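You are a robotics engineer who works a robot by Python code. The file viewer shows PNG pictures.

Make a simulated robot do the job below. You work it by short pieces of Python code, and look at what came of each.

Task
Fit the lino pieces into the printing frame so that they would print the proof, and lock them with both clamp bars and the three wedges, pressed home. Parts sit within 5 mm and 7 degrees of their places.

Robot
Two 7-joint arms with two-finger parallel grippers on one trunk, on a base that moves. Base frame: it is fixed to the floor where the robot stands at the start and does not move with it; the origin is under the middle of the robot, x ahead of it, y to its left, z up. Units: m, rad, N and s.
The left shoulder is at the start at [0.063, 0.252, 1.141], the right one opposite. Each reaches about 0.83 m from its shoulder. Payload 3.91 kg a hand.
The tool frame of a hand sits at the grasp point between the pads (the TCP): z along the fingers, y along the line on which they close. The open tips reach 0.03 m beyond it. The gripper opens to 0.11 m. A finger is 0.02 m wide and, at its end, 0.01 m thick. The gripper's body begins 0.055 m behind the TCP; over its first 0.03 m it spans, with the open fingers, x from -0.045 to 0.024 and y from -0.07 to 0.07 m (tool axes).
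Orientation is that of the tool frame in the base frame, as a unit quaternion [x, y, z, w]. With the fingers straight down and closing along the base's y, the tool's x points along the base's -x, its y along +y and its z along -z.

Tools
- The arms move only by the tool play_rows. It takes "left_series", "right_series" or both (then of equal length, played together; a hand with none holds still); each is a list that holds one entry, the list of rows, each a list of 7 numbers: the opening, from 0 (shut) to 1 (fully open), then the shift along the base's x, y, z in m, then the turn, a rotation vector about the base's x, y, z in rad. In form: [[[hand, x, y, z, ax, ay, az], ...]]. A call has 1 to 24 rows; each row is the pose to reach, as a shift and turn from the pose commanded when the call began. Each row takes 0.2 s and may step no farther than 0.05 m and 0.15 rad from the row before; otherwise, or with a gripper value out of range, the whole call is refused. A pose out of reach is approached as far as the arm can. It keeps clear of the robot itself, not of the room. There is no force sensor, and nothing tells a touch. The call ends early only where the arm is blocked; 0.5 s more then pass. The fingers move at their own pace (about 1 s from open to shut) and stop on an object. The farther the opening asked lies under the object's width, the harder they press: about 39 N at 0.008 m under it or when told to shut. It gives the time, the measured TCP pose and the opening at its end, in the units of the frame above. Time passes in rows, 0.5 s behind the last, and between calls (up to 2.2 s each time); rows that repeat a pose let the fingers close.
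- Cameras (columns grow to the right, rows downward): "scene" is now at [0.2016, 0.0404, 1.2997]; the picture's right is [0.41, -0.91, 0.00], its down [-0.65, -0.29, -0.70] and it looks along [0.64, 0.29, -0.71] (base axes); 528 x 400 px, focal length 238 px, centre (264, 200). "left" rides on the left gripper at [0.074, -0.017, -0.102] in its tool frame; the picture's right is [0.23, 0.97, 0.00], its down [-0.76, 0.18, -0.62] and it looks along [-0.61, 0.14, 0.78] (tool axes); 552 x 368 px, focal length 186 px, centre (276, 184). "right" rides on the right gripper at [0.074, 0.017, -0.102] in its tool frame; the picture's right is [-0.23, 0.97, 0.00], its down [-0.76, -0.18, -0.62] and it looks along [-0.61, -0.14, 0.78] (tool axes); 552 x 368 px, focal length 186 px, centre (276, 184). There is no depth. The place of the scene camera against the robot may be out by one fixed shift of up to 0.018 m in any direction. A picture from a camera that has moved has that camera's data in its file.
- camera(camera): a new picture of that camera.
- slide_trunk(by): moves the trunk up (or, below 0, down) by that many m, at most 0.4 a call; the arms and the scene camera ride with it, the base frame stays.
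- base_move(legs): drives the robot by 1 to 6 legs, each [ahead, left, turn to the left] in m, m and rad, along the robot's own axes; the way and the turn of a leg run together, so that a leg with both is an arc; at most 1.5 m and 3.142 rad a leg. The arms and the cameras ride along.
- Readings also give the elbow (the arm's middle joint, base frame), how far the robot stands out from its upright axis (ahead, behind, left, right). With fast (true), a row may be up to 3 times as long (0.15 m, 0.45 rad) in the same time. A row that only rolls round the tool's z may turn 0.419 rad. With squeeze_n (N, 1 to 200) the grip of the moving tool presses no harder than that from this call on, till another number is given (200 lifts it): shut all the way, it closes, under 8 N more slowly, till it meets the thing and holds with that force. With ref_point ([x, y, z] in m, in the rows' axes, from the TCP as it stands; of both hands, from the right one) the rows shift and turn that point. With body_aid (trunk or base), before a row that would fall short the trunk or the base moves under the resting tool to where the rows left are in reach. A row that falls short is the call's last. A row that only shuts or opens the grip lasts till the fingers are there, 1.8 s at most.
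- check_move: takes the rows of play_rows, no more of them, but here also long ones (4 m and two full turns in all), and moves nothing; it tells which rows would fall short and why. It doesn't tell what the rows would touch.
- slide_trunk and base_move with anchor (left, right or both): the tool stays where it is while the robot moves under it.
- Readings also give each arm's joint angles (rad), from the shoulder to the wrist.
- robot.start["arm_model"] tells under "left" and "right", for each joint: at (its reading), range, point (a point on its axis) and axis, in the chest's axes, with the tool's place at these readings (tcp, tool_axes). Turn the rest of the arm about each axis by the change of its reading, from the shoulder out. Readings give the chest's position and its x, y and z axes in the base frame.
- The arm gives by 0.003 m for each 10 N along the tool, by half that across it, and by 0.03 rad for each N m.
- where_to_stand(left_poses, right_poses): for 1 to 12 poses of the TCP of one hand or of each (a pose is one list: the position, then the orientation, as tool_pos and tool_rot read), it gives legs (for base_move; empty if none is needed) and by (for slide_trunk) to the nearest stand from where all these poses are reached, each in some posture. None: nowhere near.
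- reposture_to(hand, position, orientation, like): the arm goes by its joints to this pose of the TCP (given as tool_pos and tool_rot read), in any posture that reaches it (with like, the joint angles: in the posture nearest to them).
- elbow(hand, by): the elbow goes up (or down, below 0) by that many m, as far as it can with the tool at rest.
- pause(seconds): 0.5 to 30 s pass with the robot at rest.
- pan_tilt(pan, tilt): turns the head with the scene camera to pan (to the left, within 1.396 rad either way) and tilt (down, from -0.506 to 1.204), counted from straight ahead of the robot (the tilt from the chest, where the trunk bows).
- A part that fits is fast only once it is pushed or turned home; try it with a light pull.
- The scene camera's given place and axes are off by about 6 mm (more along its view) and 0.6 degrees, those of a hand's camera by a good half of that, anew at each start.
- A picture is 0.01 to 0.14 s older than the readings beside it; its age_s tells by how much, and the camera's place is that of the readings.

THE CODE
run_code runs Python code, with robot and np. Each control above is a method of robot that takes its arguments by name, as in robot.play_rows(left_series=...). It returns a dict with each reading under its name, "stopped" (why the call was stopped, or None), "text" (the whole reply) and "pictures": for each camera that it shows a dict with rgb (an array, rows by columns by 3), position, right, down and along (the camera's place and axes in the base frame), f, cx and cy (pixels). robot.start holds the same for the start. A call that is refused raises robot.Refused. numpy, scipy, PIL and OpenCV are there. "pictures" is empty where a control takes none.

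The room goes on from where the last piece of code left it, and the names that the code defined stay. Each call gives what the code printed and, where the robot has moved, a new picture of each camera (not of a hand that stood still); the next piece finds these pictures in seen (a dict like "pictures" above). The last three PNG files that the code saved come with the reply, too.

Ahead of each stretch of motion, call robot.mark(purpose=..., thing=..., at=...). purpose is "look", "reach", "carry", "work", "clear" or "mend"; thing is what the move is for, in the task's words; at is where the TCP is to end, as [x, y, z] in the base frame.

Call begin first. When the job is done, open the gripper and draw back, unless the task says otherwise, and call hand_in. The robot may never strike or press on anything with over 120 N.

Request:
begin()

```text
The code runs in /workdir/runs/start0.
time: 0.0
left_tool_pos: [0.3482, 0.4878, 1.1009]
left_tool_rot: [-0.001, 1.0, 0.0, 0.0]
left_grip_width: 0.1099
left_joint angles: [0.817, 1.927, -0.136, 1.993, 1.972, -1.642, 0.351]
left_elbow: [0.0522, 0.5636, 1.257]
right_tool_pos: [0.425, -0.3449, 1.1975]
right_tool_rot: [0.001, 1.0, 0.001, 0.0]
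right_grip_width: 0.1102
right_joint angles: [0.124, 2.258, 0.684, 1.792, 2.253, -1.639, 0.599]
right_elbow: [0.1604, -0.4979, 1.3471]
trunk travel left (down, up): [-0.404, 0.111]
robot x, y, heading: [-0.0011, 0.0017, 0.004]
stands out: [0.476, 0.289, 0.639, 0.578]
chest position: [0.0456, 0.0005, 1.149]
chest axes: [[0.8955, 0.0, -0.445], [0.0, 1.0, 0.0], [0.445, 0.0, 0.8955]]
head pan, tilt: [0.424, 0.789]
at 0 s; pictures: scene, right, left
```

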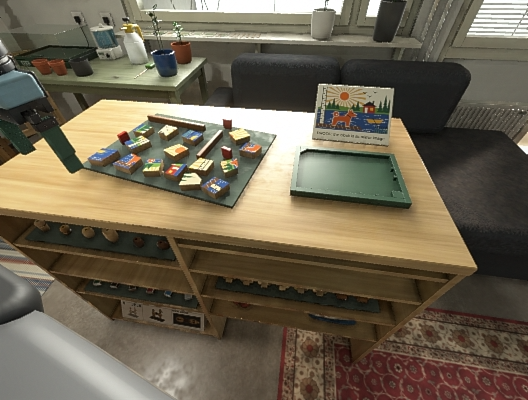

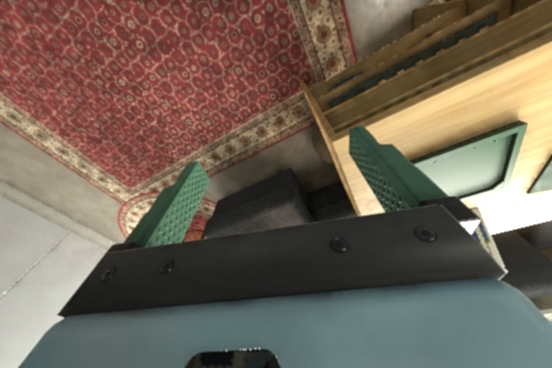

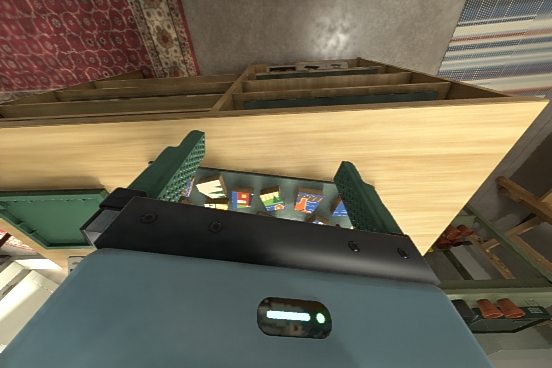

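```python
from PIL import Image
import os, json
print(os.getcwd())
for k,v in robot.start.items():
    if k not in('pictures','text'): print(k, v)
P=robot.start['pictures']
for k in P:
    print(k,{a:b for a,b in P[k].items() if a!='rgb'})
def up(img,box,s,name):
    im=Image.fromarray(img).crop(box); im=im.resize((im.width*s,im.height*s),Image.LANCZOS); im.save(name)
up(P['scene']['rgb'],(60,90,300,220),6,'a.png')
up(P['scene']['rgb'],(270,70,430,220),7,'b.png')
```

```text
/workdir/runs/start0
stopped None
time 0.0
left_tool_pos [0.3482, 0.4878, 1.1009]
left_tool_rot [-0.001, 1.0, 0.0, 0.0]
left_grip_width 0.1099
left_joint angles [0.817, 1.927, -0.136, 1.993, 1.972, -1.642, 0.351]
left_elbow [0.0522, 0.5636, 1.257]
right_tool_pos [0.425, -0.3449, 1.1975]
right_tool_rot [0.001, 1.0, 0.001, 0.0]
right_grip_width 0.1102
right_joint angles [0.124, 2.258, 0.684, 1.792, 2.253, -1.639, 0.599]
right_elbow [0.1604, -0.4979, 1.3471]
trunk travel left (down, up) [-0.404, 0.111]
robot x, y, heading [-0.0011, 0.0017, 0.004]
stands out [0.476, 0.289, 0.639, 0.578]
chest position [0.0456, 0.0005, 1.149]
chest axes [[0.8955, 0.0, -0.445], [0.0, 1.0, 0.0], [0.445, 0.0, 0.8955]]
head pan, tilt [0.424, 0.789]
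arm_model {'left': {'at': [0.81629, 1.92667, -0.13596, 1.99386, 1.97275, -1.64183, 0.35064], 'range': [[-1.15192, 2.96706], [-0.40143, 2.56563], [-2.56563, 2.56563], [0.03491, 2.51327], [-2.86234, 2.86234], [-2.00713, 2.00713], [-3.00197, 3.00197]], 'point': [[0.02, 0.182, 0.0], [0.02, 0.252, 0.0], [-0.0053, 0.3456, 0.0238], [-0.0413, 0.5654, 0.0985], [0.0406, 0.558, 0.1601], [0.2093, 0.4866, 0.2605], [0.2338, 0.4866, 0.2113]], 'axis': [[0.0, -1.0, 0.0], [0.685, 0.0, 0.7286], [0.2538, -0.9373, -0.2386], [0.5837, 0.3452, -0.7349], [-0.8075, 0.3418, -0.4808], [-0.3068, -0.9395, -0.1527], [-0.4453, -0.0001, 0.8954]], 'slides': [False, False, False, False, False, False, False], 'tcp': [0.2939, 0.4866, 0.0904], 'tool_axes': [[-0.8954, -0.001, -0.4453], [-0.0009, 1.0, -0.0004], [0.4453, 0.0001, -0.8954]]}, 'right': {'at': [0.12392, 2.25828, 0.68399, 1.79228, 2.2527, -1.63817, 0.59812], 'range': [[-1.15192, 2.96706], [-0.40143, 2.56563], [-2.56563, 2.56563], [0.03491, 2.51327], [-2.86234, 2.86234], [-2.00713, 2.00713], [-3.00197, 3.00197]], 'point': [[0.02, -0.182, 0.0], [0.02, -0.252, 0.0], [0.0122, -0.3292, 0.0629], [0.0152, -0.4972, 0.227], [0.0872, -0.462, 0.2913], [0.2353, -0.3448, 0.3807], [0.2598, -0.3448, 0.3314]], 'axis': [[0.0, -1.0, 0.0], [-0.9923, 0.0, -0.1235], [-0.0784, -0.7728, 0.6297], [-0.701, 0.4918, 0.5164], [0.7087, 0.561, 0.4278], [0.5034, -0.827, 0.2505], [0.4455, 0.0, -0.8953]], 'slides': [False, False, False, False, False, False, False], 'tcp': [0.3199, -0.3448, 0.2106], 'tool_axes': [[-0.8953, 0.001, -0.4455], [0.0009, 1.0, 0.0005], [0.4455, 0.0, -0.8953]]}}
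scene {'position': array([0.2016, 0.0404, 1.2997]), 'right': array([ 0.4122, -0.9111,  0.    ]), 'down': array([-0.6469, -0.2927, -0.7042]), 'along': array([ 0.6416,  0.2903, -0.71  ]), 'f': 238.3, 'cx': 264.0, 'cy': 200.0, 'age_s': 0.042}
right {'position': array([ 0.3504, -0.3268,  1.298 ]), 'right': array([ 2.292e-01,  9.734e-01, -8.000e-04]), 'down': array([ 0.7608, -0.1787,  0.6239]), 'along': array([ 0.6072, -0.1437, -0.7814]), 'f': 185.7, 'cx': 276.0, 'cy': 184.0, 'age_s': 0.017}
left {'position': array([0.2748, 0.4678, 1.2011]), 'right': array([-2.294e-01,  9.733e-01, -1.000e-04]), 'down': array([0.7613, 0.1795, 0.6231]), 'along': array([ 0.6065,  0.1429, -0.7821]), 'f': 185.7, 'cx': 276.0, 'cy': 184.0, 'age_s': 0.029}
at 0 s; pictures: a.png, b.png
```

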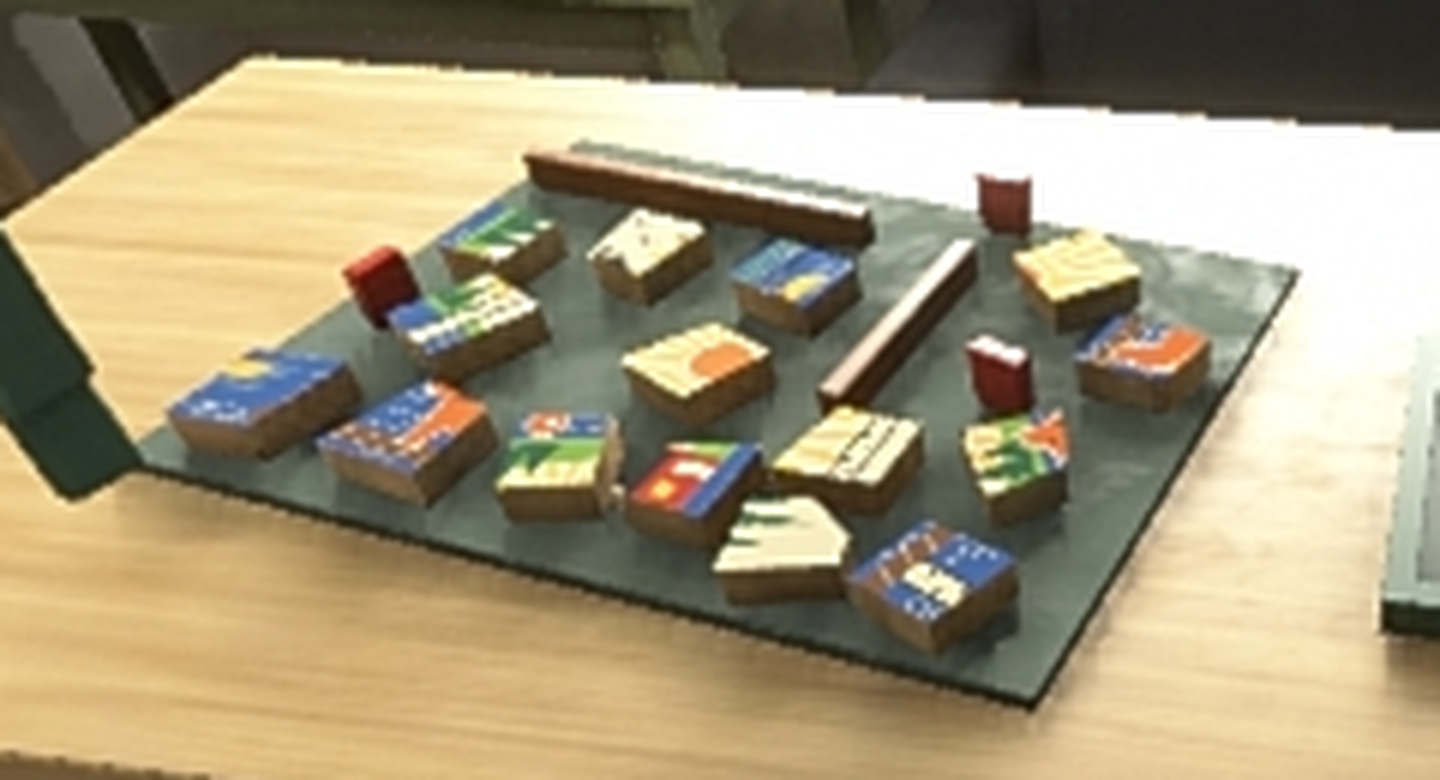

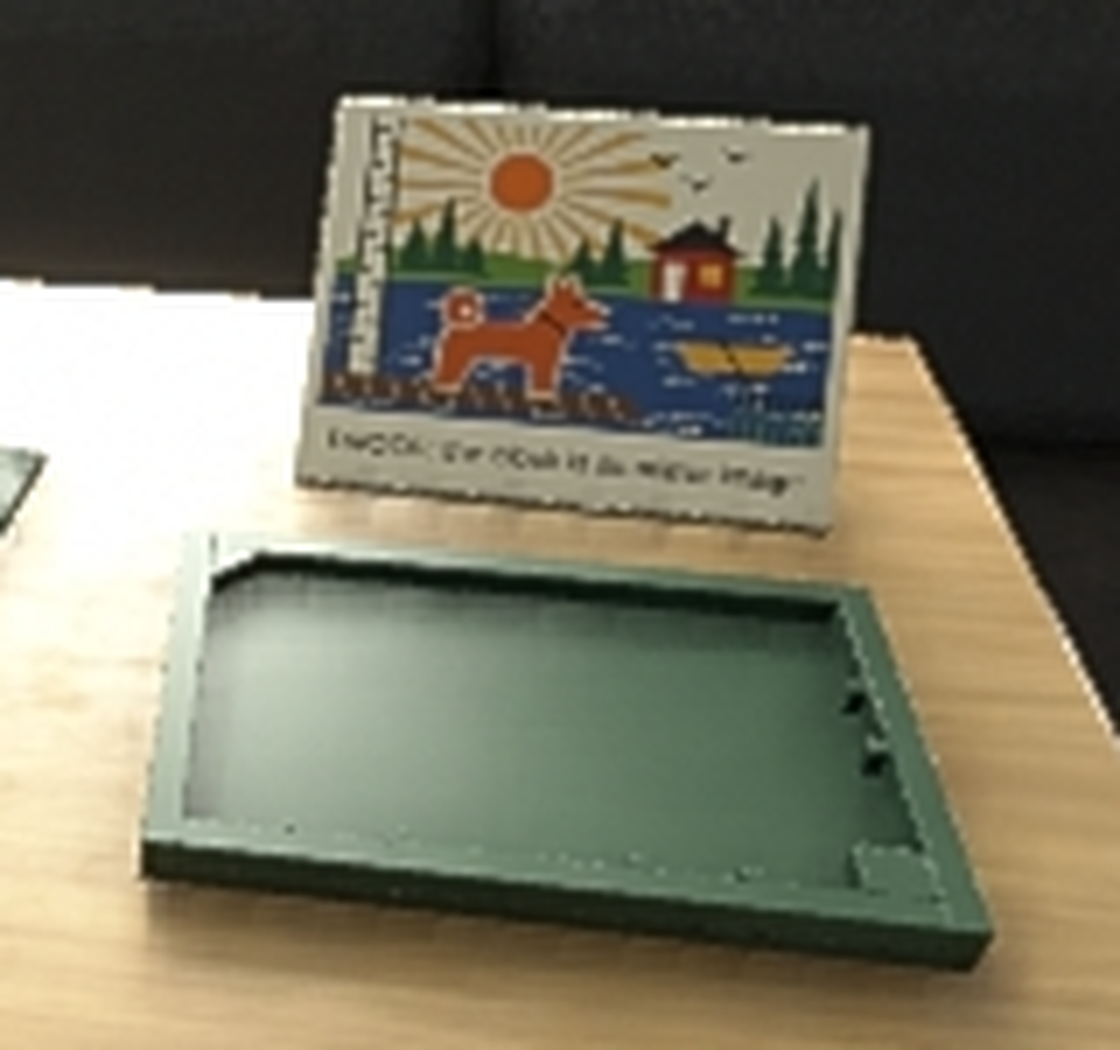

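```python
import cv2
from scipy.spatial.transform import Rotation as Rot
def ray(c,u,v):
    d=np.array(c['along'])+np.array(c['right'])*(u-c['cx'])/c['f']+np.array(c['down'])*(v-c['cy'])/c['f']
    return np.array(c['position']),d/np.linalg.norm(d)
def bp(c,u,v,z):
    o,d=ray(c,u,v); return o+d*(z-o[2])/d[2]
def proj(c,p):
    q=np.asarray(p,float)-np.array(c['position'])
    w=q@np.array(c['along'])
    return np.stack([c['cx']+c['f']*(q@np.array(c['right']))/w, c['cy']+c['f']*(q@np.array(c['down']))/w],-1)
def tri(obs):
    A=np.zeros((3,3));b=np.zeros(3)
    for c,u,v in obs:
        o,d=ray(c,u,v);M=np.eye(3)-np.outer(d,d);A+=M;b+=M@o
    p=np.linalg.solve(A,b)
    return p,[np.round(proj(c,p)-[u,v],1) for c,u,v in obs]
up(P['left']['rgb'],(170,150,370,240),7,'a.png')
up(P['left']['rgb'],(0,150,150,280),7,'b.png')
up(P['right']['rgb'],(290,60,552,260),5,'c.png')
```

```text
at 0 s; pictures: a.png, b.png, c.png
```

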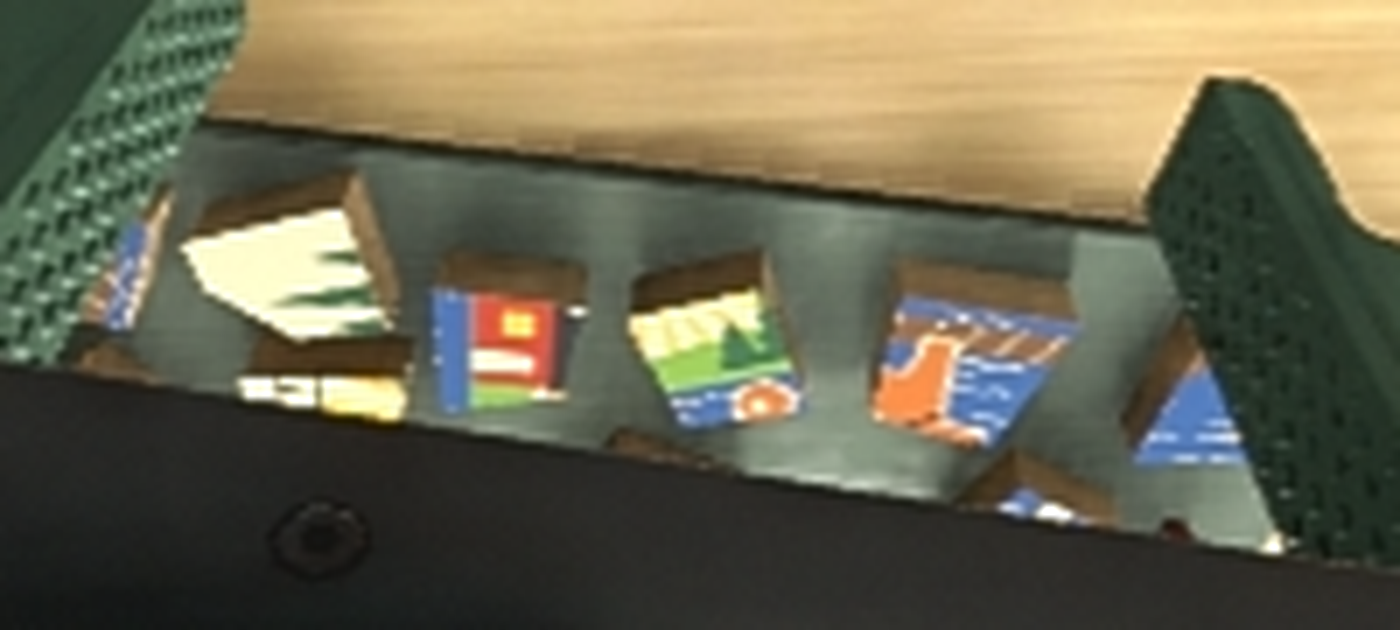

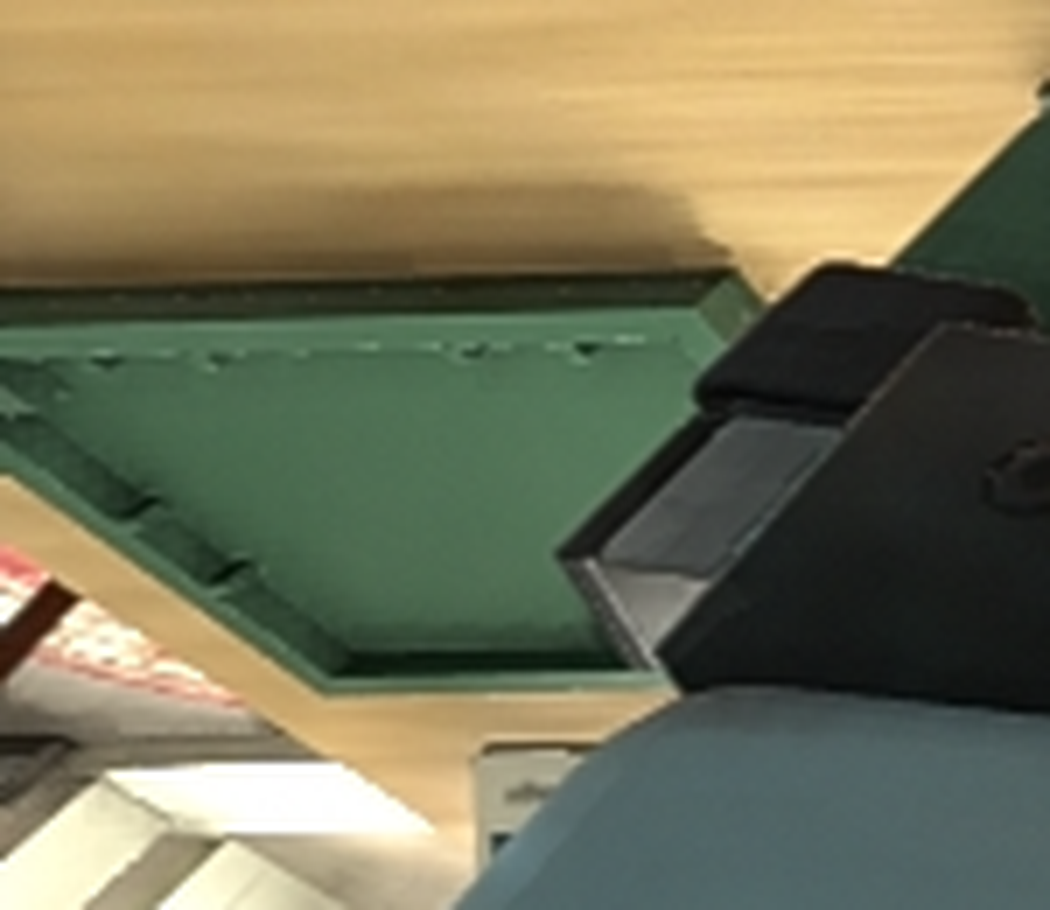

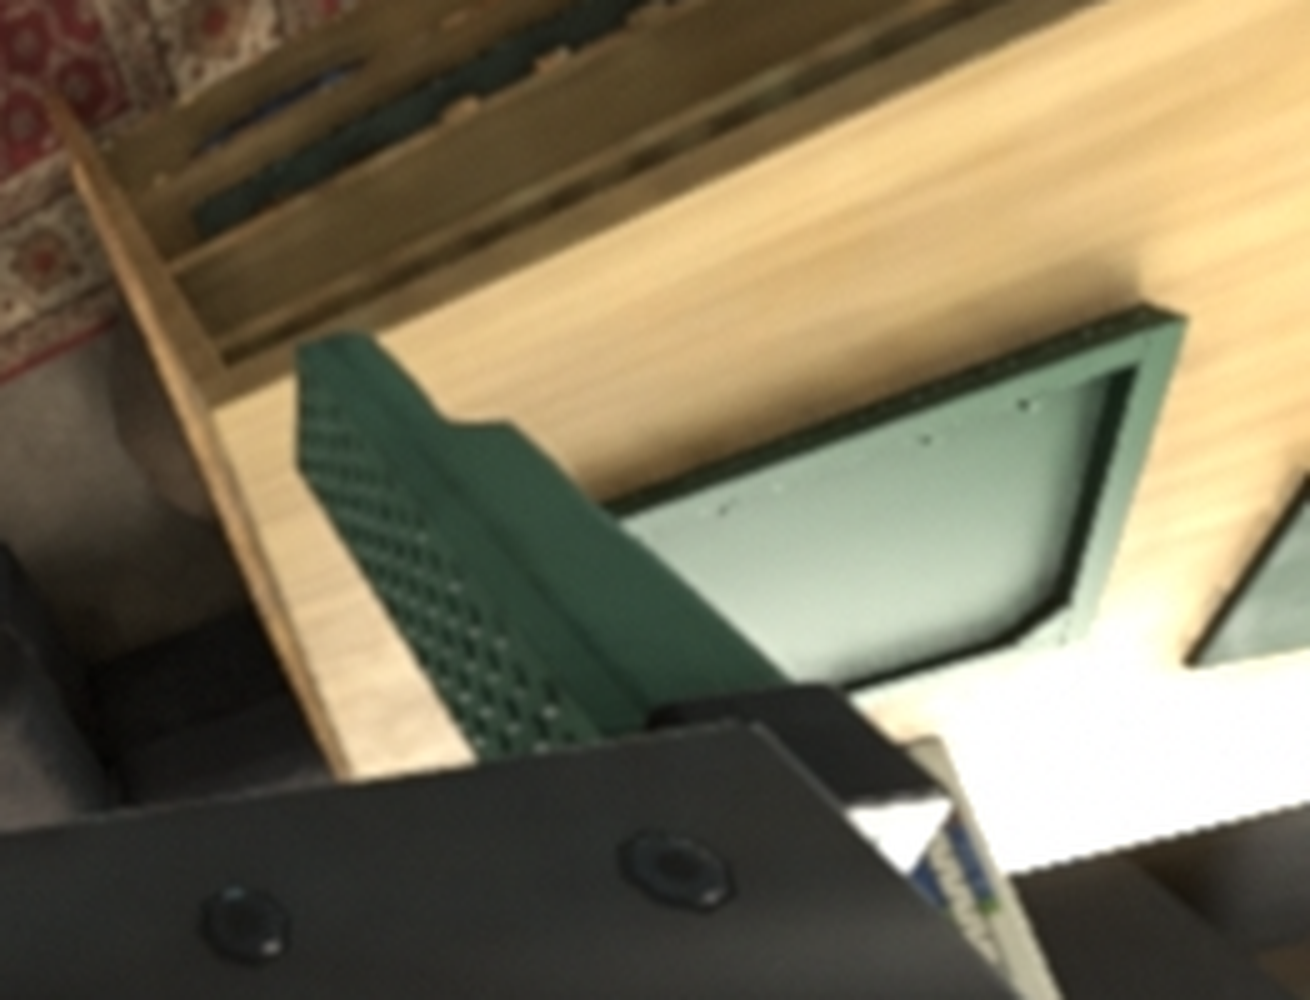

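```python
S,L,Rc=P['scene'],P['left'],P['right']
print(tri([(S,290.4,190),(L,100,194.6),(Rc,527,123.6)]))
print(tri([(L,100,194.6),(Rc,527,123.6)]))
print(tri([(S,290.3,195.3),(L,104.5,188.3),(Rc,518.4,120.6)]))
print(tri([(L,104.5,188.3),(Rc,518.4,120.6)]))
print('table corner',tri([(S,476,267),(Rc,332.6,142)]))
print('mat corner',tri([(S,60+1298/6,90+270/6),(Rc,290+1187/5,60+665/5)]))
print('chamfer piece',tri([(S,60+712/6,90+570/6),(L,170+345/7,150+208/7)]))
print('house',tri([(S,60+628/6,90+500/6),(L,170+588/7,150+305/7)]))
def ortho(c,z,x0,x1,y0,y1,res=0.0005,interp=cv2.INTER_CUBIC):
    # picture: up = +x, left = +y
    xs=np.arange(x1,x0,-res)-res/2; ys=np.arange(y1,y0,-res)-res/2
    X,Y=np.meshgrid(xs,ys,indexing='ij')
    uv=proj(c,np.stack([X,Y,np.full_like(X,z)],-1)).astype(np.float32)
    return cv2.remap(c['rgb'],uv[...,0]-0.5,uv[...,1]-0.5,interp)
```

```text
(array([0.6177567 , 0.16088796, 0.9048246 ]), [array([-1.1, -0.8]), array([-1. , -0.6]), array([-1.7,  0.4])])
(array([0.6175289 , 0.16347727, 0.90559762]), [array([ 0. , -0.2]), array([0.1, 0.2])])
(array([0.61621276, 0.15908115, 0.88800813]), [array([-1.1, -0.5]), array([-1., -0.]), array([-1.6,  0.1])])
(array([0.61587256, 0.1614278 , 0.8885288 ]), [array([-0. ,  0.2]), array([-0. , -0.2])])
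table corner (array([ 0.58139425, -0.23828229,  0.87973094]), [array([0.2, 1. ]), array([0.4, 0.7])])
mat corner (array([0.8572388 , 0.29267785, 0.89677294]), [array([ 0. , -0.5]), array([-0.4, -0.4])])
chamfer piece (array([0.5134067 , 0.4103356 , 0.91213006]), [array([ 0. , -0.2]), array([ 0. , -0.2])])
house (array([0.54258893, 0.48246199, 0.90268167]), [array([-0., -0.]), array([0., 0.])])
at 0 s; pictures: none, as the robot has not moved
```

```python
def grid(img,x0,x1,y0,y1,res,step=0.05,col=(255,0,255)):
    img=img.copy()
    for x in np.arange(np.ceil(x0/step)*step,x1,step):
        r=int((x1-x)/res); cv2.line(img,(0,r),(12,r),col,1); cv2.putText(img,'%.2f'%x,(14,r+4),0,0.45,col,1)
        for y in np.arange(np.ceil(y0/step)*step,y1,step):
            cv2.drawMarker(img,(int((y1-y)/res),r),col,cv2.MARKER_CROSS,7,1)
    for y in np.arange(np.ceil(y0/step)*step,y1,step):
        cc=int((y1-y)/res); cv2.line(img,(cc,0),(cc,12),col,1); cv2.putText(img,'%.2f'%y,(cc-16,26),0,0.45,col,1)
    return img
def top(c,z,x0,x1,y0,y1,res,name,step=0.05):
    Image.fromarray(grid(ortho(c,z,x0,x1,y0,y1,res),x0,x1,y0,y1,res,step)).save(name)
top(S,0.908,0.40,1.0,-0.3,0.9,0.0008,'a.png')
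top(S,0.908,0.44,0.9,0.22,0.82,0.0005,'b.png')
```

```text
at 0 s; pictures: a.png, b.png
```

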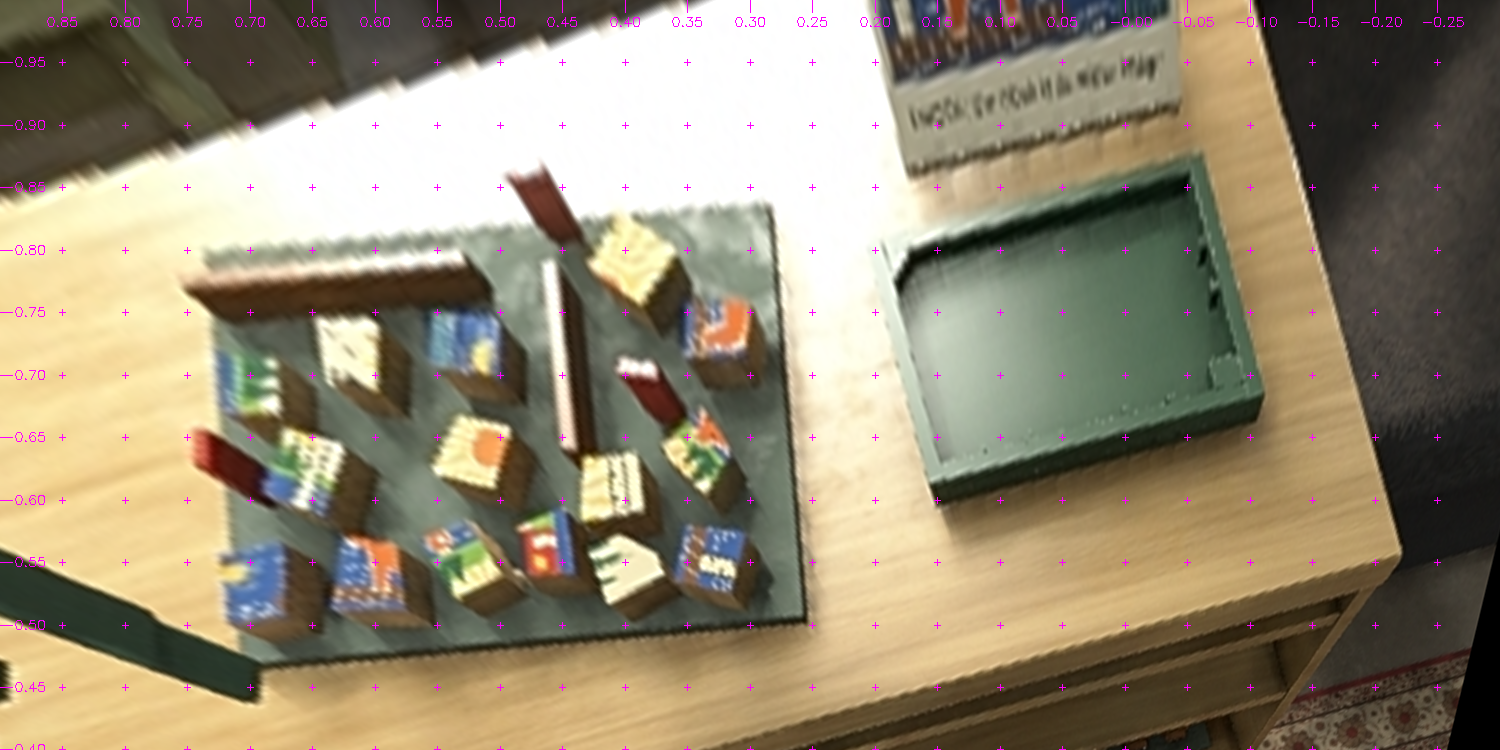

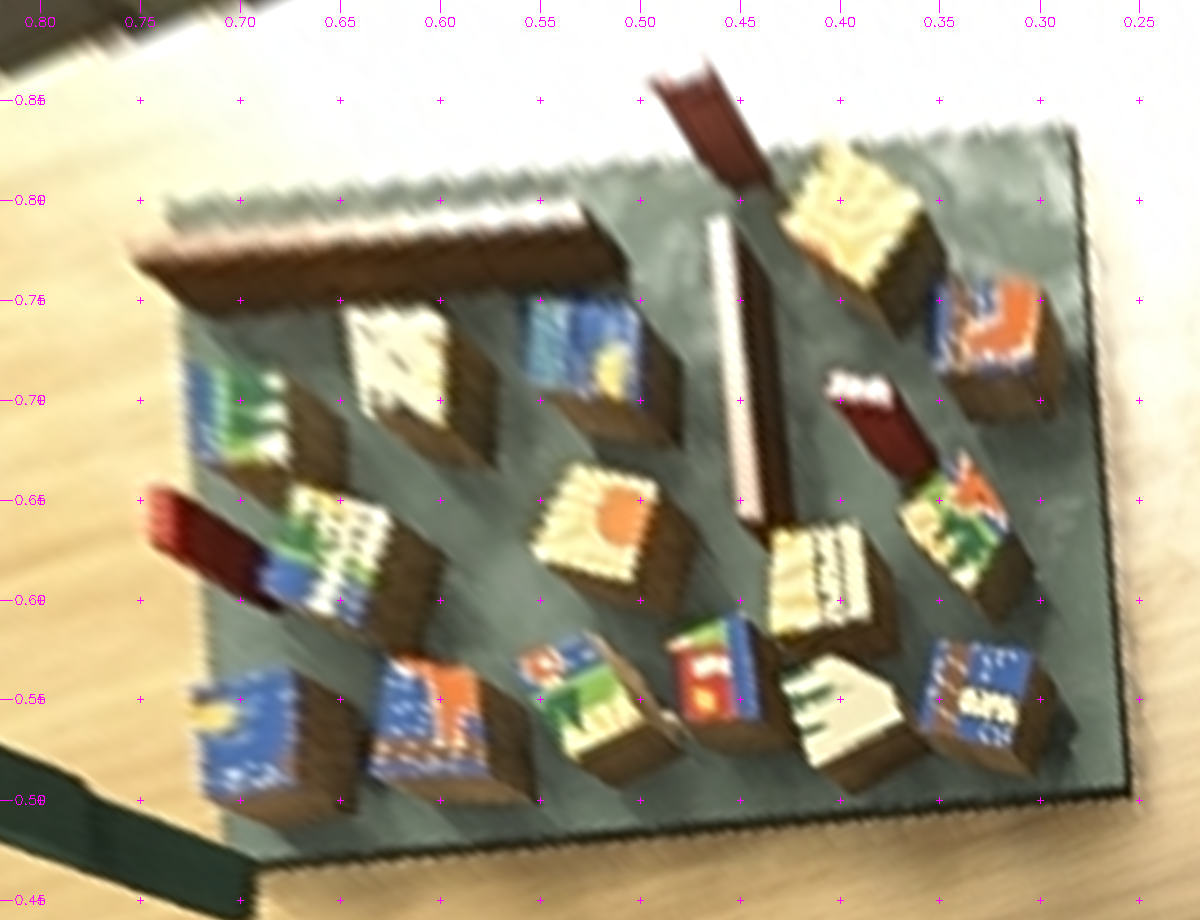

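```python
def qdown(yaw):
    # yaw 0: tool x along -x
    return (Rot.from_euler('z',yaw)*Rot.from_quat([0,1,0,0])).as_quat()
def pose(x,y,z,yaw): return [float(x),float(y),float(z)]+[float(a) for a in qdown(yaw)]
th=np.radians(16)
z=0.935
allp=[pose(.53,.69,z,th),pose(.69,.69,z,th),pose(.77,.63,z,th),pose(.81,.45,z,th),pose(.79,.39,z,th),pose(.555,.33,z,th),
      pose(.78,.15,z,th),pose(.83,-.02,z,th),pose(.72,-.06,z,th),pose(.65,.12,z,th),pose(.79,-.07,z,th)]
def ws(l=None,r=None):
    kw={}
    if l: kw['left_poses']=l
    if r: kw['right_poses']=r
    try:
        print(robot.where_to_stand(**kw)['text'])
    except Exception as e: print('ERR',e)
ws(allp)
ws(allp[6:])
ws(allp[:6])
ws(allp[:6],allp[6:])
```

```text
legs: [[0.225, 0.0, 0.0], [0.0, 0.0, -0.262]]
by: -0.2
legs: [[0.3, -0.075, 0.0]]
by: 0.0
legs: [[0.15, 0.15, 0.0], [0.0, 0.0, -0.262]]
by: -0.1
legs: [[0.3, 0.075, 0.0], [0.0, 0.0, 0.262]]
by: -0.1
at 0 s; pictures: scene
```

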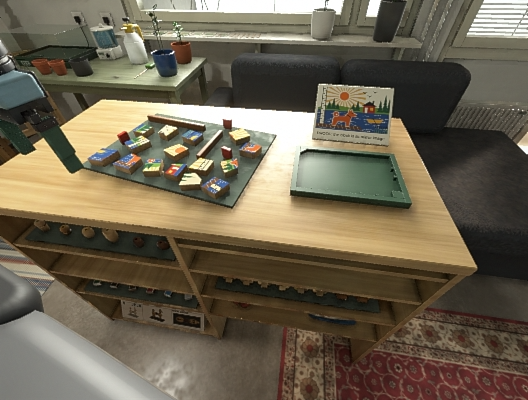

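```python
robot.mark(purpose="look",thing="room between the base and the table",at=[0.348,0.488,1.10])
r=robot.pan_tilt(pan=0.15,tilt=1.15)
print(r['text'])
```

```text
time: 1.2
left_tool_pos: [0.3482, 0.4878, 1.1009]
left_tool_rot: [-0.001, 1.0, 0.0, 0.0]
left_grip_width: 0.1099
left_joint angles: [0.817, 1.927, -0.136, 1.993, 1.972, -1.642, 0.351]
left_elbow: [0.0522, 0.5636, 1.257]
right_tool_pos: [0.425, -0.3449, 1.1975]
right_tool_rot: [0.001, 1.0, 0.001, 0.0]
right_grip_width: 0.1102
right_joint angles: [0.124, 2.258, 0.684, 1.792, 2.253, -1.639, 0.599]
right_elbow: [0.1604, -0.4979, 1.3471]
trunk travel left (down, up): [-0.404, 0.111]
robot x, y, heading: [-0.0011, 0.0017, 0.004]
stands out: [0.476, 0.289, 0.639, 0.578]
chest position: [0.0456, 0.0005, 1.149]
chest axes: [[0.8955, 0.0, -0.445], [0.0, 1.0, 0.0], [0.445, 0.0, 0.8955]]
head pan, tilt: [0.148, 1.15]
at 1 s; pictures: scene
```

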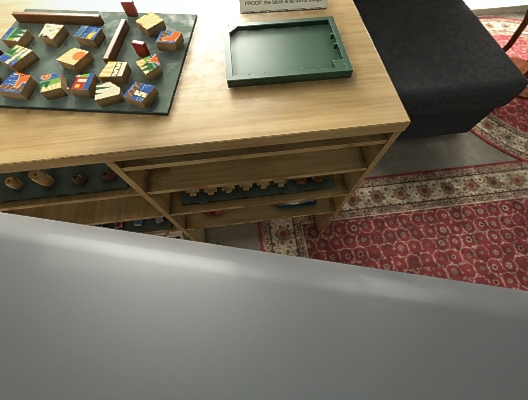

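```python
S2=seen['scene']; print({a:b for a,b in S2.items() if a!='rgb'})
for u,v in [(0,212),(264,252),(527,290)]: print(ray(S2,u,v), bp(S2,u,v,0),bp(S2,u,v,0.25))
for u,v in [(35,310),(200,399),(270,399)]: print(ray(S,u,v), bp(S,u,v,0))
print('table edge',bp(S2,408,122,0.888),bp(S2,0,167,0.888),'foot',bp(S2,320,235,0))
up(S2['rgb'],(210,0,370,100),8,'a.png')
up(S2['rgb'],(0,0,210,125),7,'b.png')
```

```text
{'position': array([0.181 , 0.0103, 1.2692]), 'right': array([ 0.1482, -0.989 ,  0.    ]), 'down': array([-0.9028, -0.1353, -0.4081]), 'along': array([ 0.4036,  0.0605, -0.9129]), 'f': 238.3, 'cx': 264.0, 'cy': 200.0, 'age_s': 0.021}
(array([0.181 , 0.0103, 1.2692]), array([ 0.12988338,  0.769669  , -0.62509194])) [0.44471799 1.57305235 0.        ] [0.39277228 1.26523003 0.25      ]
(array([0.181 , 0.0103, 1.2692]), array([ 0.20185445,  0.03026467, -0.97894782])) [0.44270309 0.04953796 0.        ] [0.39115426 0.04180909 0.25      ]
(array([0.181 , 0.0103, 1.2692]), array([ 0.14721982, -0.7042925 , -0.69447707])) [ 0.45005337 -1.2768383   0.        ] [ 0.39705673 -1.02330491  0.25      ]
(array([0.2016, 0.0404, 1.2997]), array([-0.03634406,  0.70515725, -0.70811889])) [0.13489315 1.33466413 0.        ]
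(array([0.2016, 0.0404, 1.2997]), array([-0.0070053 ,  0.21843356, -0.97582668])) [0.19226967 0.33133086 0.        ]
(array([0.2016, 0.0404, 1.2997]), array([ 0.08576989,  0.01759811, -0.99615954])) [0.31350489 0.06336045 0.        ]
table edge [ 0.56676673 -0.23077295  0.888     ] [0.3432208  0.53327786 0.888     ] foot [ 0.57999538 -0.23990934  0.        ]
at 1 s; pictures: a.png, b.png
```

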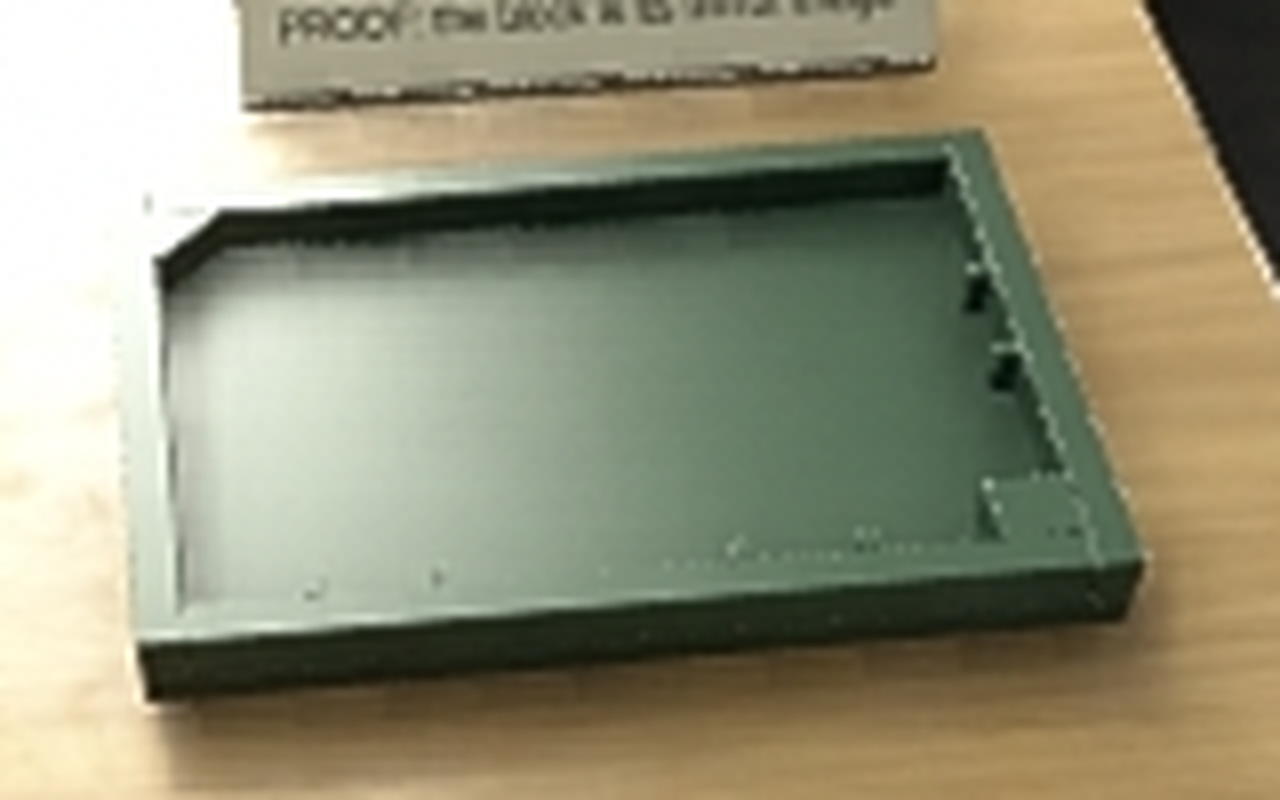

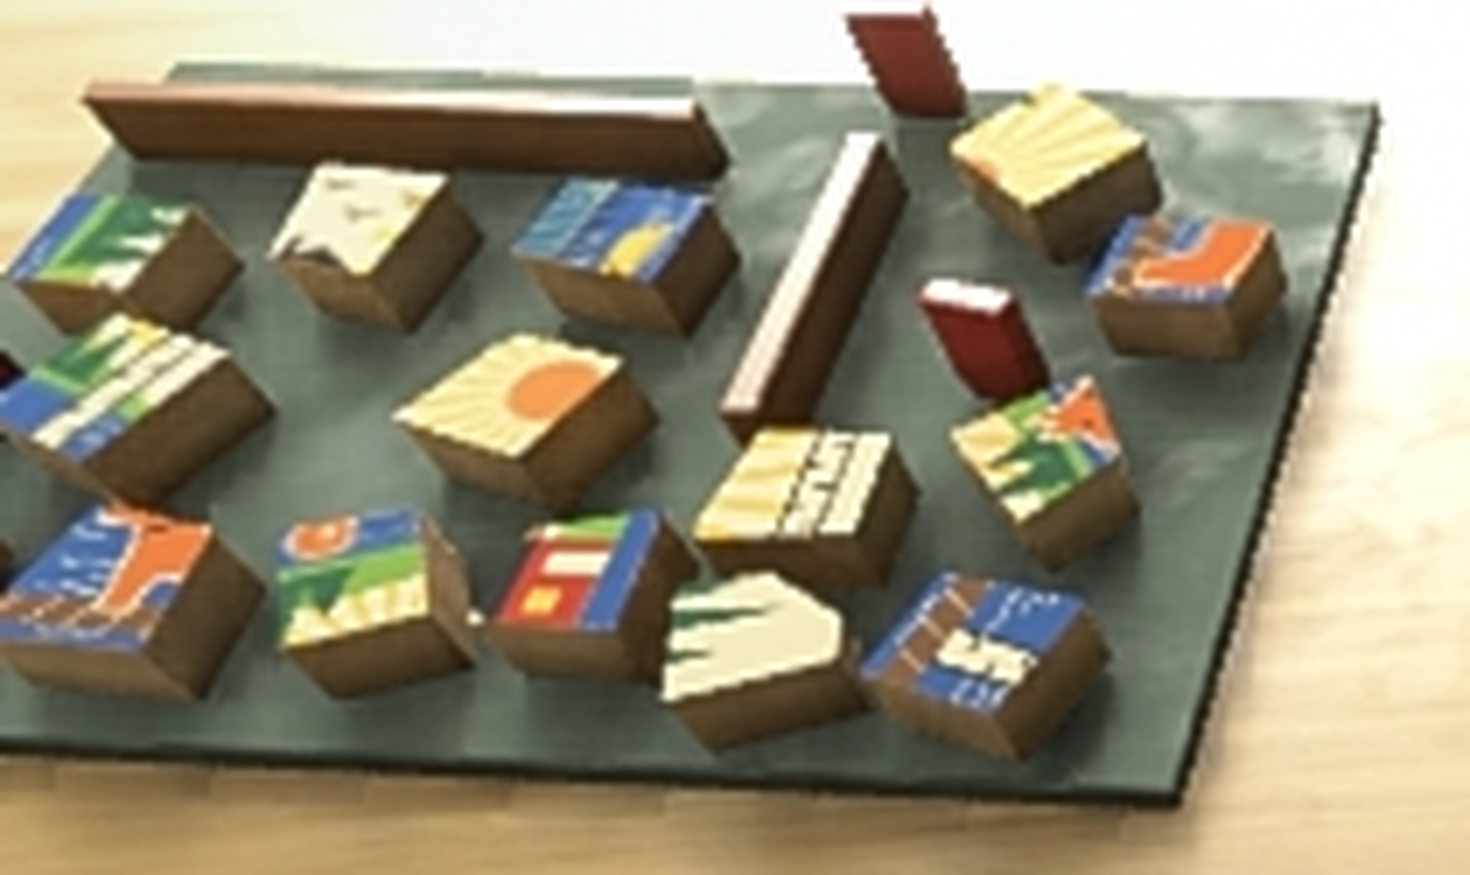

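```python
for zz in (0.0,0.15,0.3):
    print(zz,[np.round(bp(L,u,0,zz)[:2],2).tolist() for u in (100,150,200,250,300)],[np.round(bp(Rc,u,0,zz)[:2],2).tolist() for u in (250,300,350,400,450)])
a=grid(ortho(L,0.0,-0.1,0.8,-0.6,0.7,0.002),-0.1,0.8,-0.6,0.7,0.002,0.1)
b=grid(ortho(Rc,0.0,-0.1,0.8,-0.6,0.7,0.002),-0.1,0.8,-0.6,0.7,0.002,0.1)
Image.fromarray(np.hstack([a,b])).save('a.png')
AM=robot.start['arm_model']['left']
def fk(q,chest_p,chest_R,side='left'):
    m=robot.start['arm_model'][side]
    pts=np.array(m['point']);ax=np.array(m['axis']);at=np.array(m['at'])
    R=np.eye(3);t=np.zeros(3);J=[]
    for i in range(7):
        a=ax[i]/np.linalg.norm(ax[i])
        J.append(chest_p+chest_R@(R@pts[i]+t))
        Ri=Rot.from_rotvec(a*(q[i]-at[i])).as_matrix()
        t=t+R@(pts[i]-Ri@pts[i]);R=R@Ri
    p=chest_p+chest_R@(R@np.array(m['tcp'])+t)
    T=chest_R@R@np.array(m['tool_axes']).T
    return p,T,np.array(J)
cp=np.array(robot.start['chest position']);cR=np.array(robot.start['chest axes']).T
p,T,J=fk(robot.start['left_joint angles'],cp,cR);print(p,np.round(T,3),np.round(J,3))
print(np.linalg.norm(J[3]-J[1]),np.linalg.norm(J[5]-J[3]),np.linalg.norm(p-J[5]))
```

```text
0.0 [[0.33, -0.35], [0.28, -0.13], [0.23, 0.1], [0.18, 0.32], [0.12, 0.55]] [[0.18, -0.42], [0.24, -0.18], [0.3, 0.06], [0.36, 0.31], [0.41, 0.55]]
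0.15 [[0.33, -0.25], [0.28, -0.05], [0.23, 0.14], [0.19, 0.34], [0.14, 0.54]] [[0.2, -0.41], [0.25, -0.2], [0.31, 0.02], [0.36, 0.23], [0.41, 0.45]]
0.3 [[0.32, -0.15], [0.28, 0.02], [0.24, 0.19], [0.2, 0.36], [0.16, 0.53]] [[0.22, -0.4], [0.27, -0.21], [0.31, -0.03], [0.35, 0.16], [0.4, 0.35]]
[0.34913957 0.48750139 1.09953269] [[-1.    -0.002  0.001]
 [-0.002  1.     0.001]
 [-0.001  0.001 -1.   ]] [[0.064 0.182 1.14 ]
 [0.064 0.252 1.14 ]
 [0.051 0.346 1.173]
 [0.052 0.566 1.256]
 [0.153 0.559 1.274]
 [0.349 0.487 1.29 ]
 [0.349 0.487 1.235]]
0.33418372480208114 0.30862424433125607 0.18997156105692461
at 1 s; pictures: a.png
```

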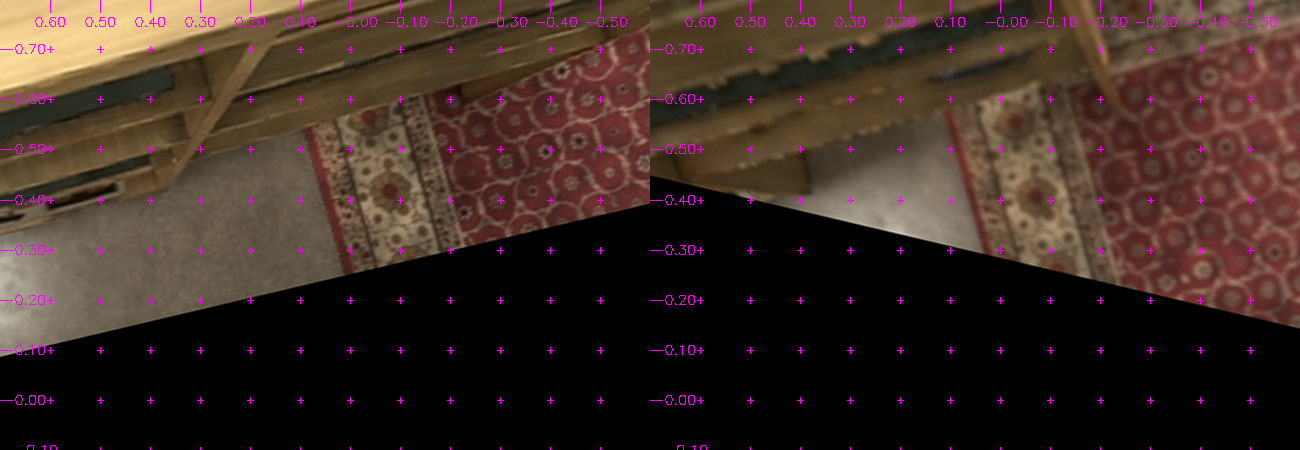

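```python
p0=np.array(robot.start['left_tool_pos'])
for x in (0.60,0.64,0.67,0.70,0.73,0.76,0.80,0.85):
    d=np.array([x,0.252,0.935])-p0
    r=robot.check_move(left_series=[[[1,*d,0,0,0.28]]])
    print(x,r['text'][:600].replace('\n',' | '))
print('edge from left cam',[ (np.round(bp(L,u,v,0.888),3), round(bp(L,u,v,0.888)[:2]@[.961,.276],3)) for u,v in [(549,101),(300,108),(0,127)]])
```

```text
0.6 every row is in reach
0.64 left hand would fall short: row 1 (row 1: joint 2 at its end (1 is at the shoulder); short by 0.019 m and 0.017 rad; another posture of the arm reaches the last pose; with body_aid the robot looks for a place from which the rows are in reach)
0.67 every row is in reach
0.7 left hand would fall short: row 1 (row 1: joint 2 at its end (1 is at the shoulder); short by 0.076 m and 0.052 rad; another posture of the arm reaches the last pose; with body_aid the robot looks for a place from which the rows are in reach)
0.73 left hand would fall short: row 1 (row 1: joint 2 at its end (1 is at the shoulder); short by 0.105 m and 0.052 rad; no clear posture reaches the last pose from here; it does with the base 0.1 m ahead and 0.0 to the left; it does with the tool turned by [0.14, -0.506, 0.0] rad about the base axes; with body_aid the robot looks for a place from which the rows are in reach)
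0.76 left hand would fall short: row 1 (row 1: joint 2 at its end (1 is at the shoulder); short by 0.136 m and 0.07 rad; no clear posture reaches the last pose from here; it does with the base 0.1 m ahead and 0.0 to the left; with body_aid the robot looks for a place from which the rows are in reach)
0.8 left hand would fall short: row 1 (row 1: joint 2 at its end (1 is at the shoulder); short by 0.175 m and 0.087 rad; no clear posture reaches the last pose from here; it does with the base 0.2 m ahead and 0.0 to the left; with body_aid the robot looks for a place from which the rows are in reach)
0.85 left hand would fall short: row 1 (row 1: joint 2 at its end (1 is at the shoulder); short by 0.223 m and 0.105 rad; no clear posture reaches the last pose from here; it does with the base 0.2 m ahead and 0.0 to the left; with body_aid the robot looks for a place from which the rows are in reach)
edge from left cam [(array([0.254, 0.909, 0.888]), np.float64(0.495)), (array([0.355, 0.527, 0.888]), np.float64(0.486)), (array([0.504, 0.031, 0.888]), np.float64(0.493))]
at 1 s; pictures: scene
```

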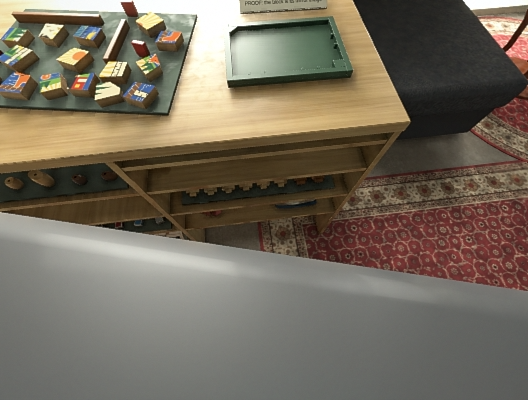

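```python
pcS2={1:(105,237),2:(365,215),3:(612,228),4:(1045,148),5:(110,385),6:(515,395),7:(1182,257),9:(110,570),10:(352,578),11:(577,570),12:(800,480),13:(1037,447),14:(748,635),15:(972,640),'LB':(390,100),'SB':(805,275)}
pcS={1:(497,235),2:(648,243),3:(795,268),4:(1078,265),5:(465,312),6:(697,358),7:(1143,343),8:(258,385),9:(405,425),10:(557,450),11:(695,478),12:(848,443),13:(1015,450),14:(780,535),15:(932,570),'LB':(697,180),'SB':(897,315)}
for k in pcS:
    a=bp(S,60+pcS[k][0]/6,90+pcS[k][1]/6,0.91)
    b=bp(S2,pcS2[k][0]/7,pcS2[k][1]/7,0.91) if k in pcS2 else np.zeros(3)
    print(k,np.round(a[:2],3),np.round(b[:2],3))
for k,(u,v) in {14:(285,275),11:(505,348),10:(712,358),9:(965,370)}.items(): print('L',k,np.round(bp(L,170+u/7,150+v/7,0.91),3))
for n,(u,v) in {'nl':(140,645),'nr':(1143,558),'fr':(982,128),'in fr':(948,155),'post':(990,480)}.items(): print(n,np.round(bp(S2,210+u/8,v/8,0.905),3))
print('L frame in fr',bp(L,345/7,150+675/7,0.905),bp(L,325/7,150+697/7,0.905))
print('wedges',bp(S2,890/7,15/7,0.925),bp(S2,963/7,293/7,0.925),bp(S,60+375/6,90+260/6,0.925))
```

```text
1 [0.688 0.695] [0.683 0.69 ]
2 [0.715 0.614] [0.708 0.608]
3 [0.726 0.526] [0.713 0.52 ]
4 [0.79  0.391] [0.779 0.388]
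5 [0.621 0.652] [0.613 0.644]
6 [0.636 0.518] [0.627 0.512]
7 [0.738 0.327] [0.727 0.321]
8 [0.532 0.693] [0. 0.]
9 [0.537 0.605] [0.534 0.596]
10 [0.551 0.528] [0.542 0.522]
11 [0.561 0.458] [0.555 0.456]
12 [0.61  0.411] [0.603 0.405]
13 [0.636 0.34 ] [0.629 0.337]
14 [0.544 0.4  ] [0.537 0.394]
15 [0.552 0.33 ] [0.545 0.327]
LB [0.783 0.636] [0.771 0.632]
SB [0.709 0.451] [0.699 0.444]
L 14 [0.545 0.394 0.91 ]
L 11 [0.559 0.46  0.91 ]
L 10 [0.549 0.523 0.91 ]
L 9 [0.536 0.601 0.91 ]
nl [0.609 0.154 0.905]
nr [ 0.684 -0.113  0.905]
fr [ 0.878 -0.063  0.905]
in fr [ 0.862 -0.053  0.905]
post [ 0.71  -0.071  0.905]
L frame in fr [ 0.86570231 -0.0416546   0.905     ] [ 0.88544138 -0.05750606  0.905     ]
wedges [0.82140257 0.45449106 0.925     ] [0.67638691 0.37214972 0.925     ] [0.62364791 0.70740891 0.925     ]
at 1 s; pictures: none, as the robot has not moved
```

```python
R0=Rot.from_quat([0,1,0,0])
def Ryaw(yaw): return Rot.from_euler('z',yaw)*R0
ST={'p':np.array(robot.start['left_tool_pos']),'yaw':0.0,'g':1.0,'last':robot.start}
SHOTS=[]
def yaw_of(q):
    M=Rot.from_quat(q).as_matrix(); return np.arctan2(-M[1,0],-M[0,0])
def report(r):
    M=Rot.from_quat(r['left_tool_rot']).as_matrix()
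    print('t',r['time'],'pos',r['left_tool_pos'],'err mm',np.round((np.array(r['left_tool_pos'])-ST['p'])*1000,1),'yaw %.1f (cmd %.1f)'%(np.degrees(yaw_of(r['left_tool_rot'])),np.degrees(ST['yaw'])),'tilt',np.round(M[:2,2],4),'w',r['left_grip_width'],'stopped',r['stopped'])
    print('   q',r['left_joint angles'],'elbow',r['left_elbow'],'chest',r['chest position'])
def keep(r,tag=''):
    ST['last']=r
    c=r['pictures'].get('left') if r.get('pictures') else None
    if c is None: c=robot.camera(camera='left')['pictures']['left']
    c=dict(c); c['tp']=np.array(r['left_tool_pos']); c['tq']=np.array(r['left_tool_rot']); c['w']=r['left_grip_width']; c['tag']=tag
    SHOTS.append(c); return c
def play(pts,tag='',quiet=False,**kw):
    # pts: absolute rows [g,x,y,z,yaw]
    pts=np.array(pts,float); r=None
    n=len(pts); nc=int(np.ceil(n/24)); per=int(np.ceil(n/nc))
    for i in range(0,n,per):
        ch=pts[i:i+per]
        rows=[[float(np.clip(a[0],0,1)),*[float(b) for b in a[1:4]-ST['p']],0.0,0.0,float(a[4]-ST['yaw'])] for a in ch]
        r=robot.play_rows(left_series=[rows],**kw)
        ST['p']=ch[-1][1:4].copy(); ST['yaw']=float(ch[-1][4]); ST['g']=float(ch[-1][0])
        if r['stopped']:
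            print('STOPPED',r['text']); break
    if not quiet: report(r)
    keep(r,tag)
    return r
robot.mark(purpose="look",thing="room between the base and the table",at=[0.348,0.488,1.10])
r=play([[1,*ST['p'],a] for a in (-0.2,-0.45,-0.65)])
print(r['text'])
```

```text
t 2.3 pos [0.3475, 0.4859, 1.0997] err mm [-0.7 -1.9 -1.2] yaw -37.2 (cmd -37.2) tilt [ 0.0032 -0.0032] w 0.1099 stopped None
   q [0.867, 1.829, -0.113, 1.997, 1.916, -1.738, -0.262] elbow [0.0593, 0.5719, 1.2297] chest [0.0457, 0.0005, 1.149]
time: 2.3
left_tool_pos: [0.3475, 0.4859, 1.0997]
left_tool_rot: [0.319, 0.948, -0.001, 0.002]
left_grip_width: 0.1099
left_joint angles: [0.867, 1.829, -0.113, 1.997, 1.916, -1.738, -0.262]
left_elbow: [0.0593, 0.5719, 1.2297]
right_tool_pos: [0.425, -0.3449, 1.1975]
right_tool_rot: [0.001, 1.0, 0.001, 0.0]
right_grip_width: 0.1102
right_joint angles: [0.124, 2.258, 0.684, 1.792, 2.253, -1.639, 0.599]
right_elbow: [0.159, -0.4966, 1.3435]
left joints allow a turn about the tool's z of: [2.793, -3.665]
trunk travel left (down, up): [-0.404, 0.111]
robot x, y, heading: [-0.0011, 0.0017, 0.004]
stands out: [0.476, 0.289, 0.647, 0.578]
chest position: [0.0457, 0.0005, 1.149]
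chest axes: [[0.8955, 0.0, -0.445], [0.0, 1.0, 0.0], [0.445, 0.0, 0.8955]]
head pan, tilt: [0.148, 1.15]
at 2 s; pictures: scene, left
```

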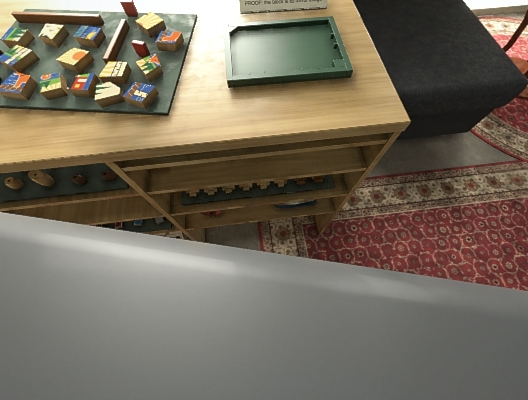

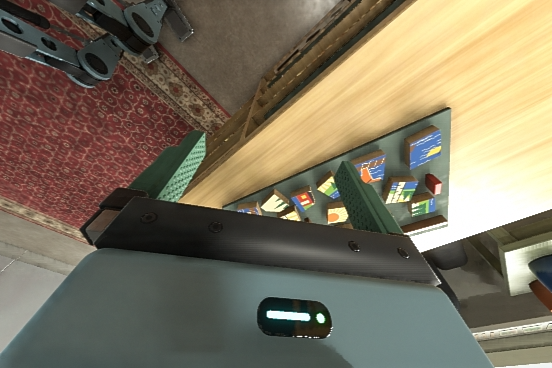

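```python
L2=SHOTS[-1]
up(L2['rgb'],(0,0,300,160),5,'a.png')
b=grid(ortho(L2,0.0,-0.3,0.7,-0.6,0.7,0.0012),-0.3,0.7,-0.6,0.7,0.0012,0.1)
Image.fromarray(b).save('b.png')
print({a:b for a,b in L2.items() if a!='rgb'})
```

```text
{'position': array([0.2784, 0.5162, 1.2001]), 'right': array([ 0.408 ,  0.913 , -0.0016]), 'down': array([ 0.7134, -0.3178,  0.6246]), 'along': array([ 0.5697, -0.2561, -0.7809]), 'f': 185.7, 'cx': 276.0, 'cy': 184.0, 'age_s': 0.031, 'tp': array([0.3475, 0.4859, 1.0997]), 'tq': array([ 0.319,  0.948, -0.001,  0.002]), 'w': 0.1099, 'tag': ''}
at 2 s; pictures: a.png, b.png
```

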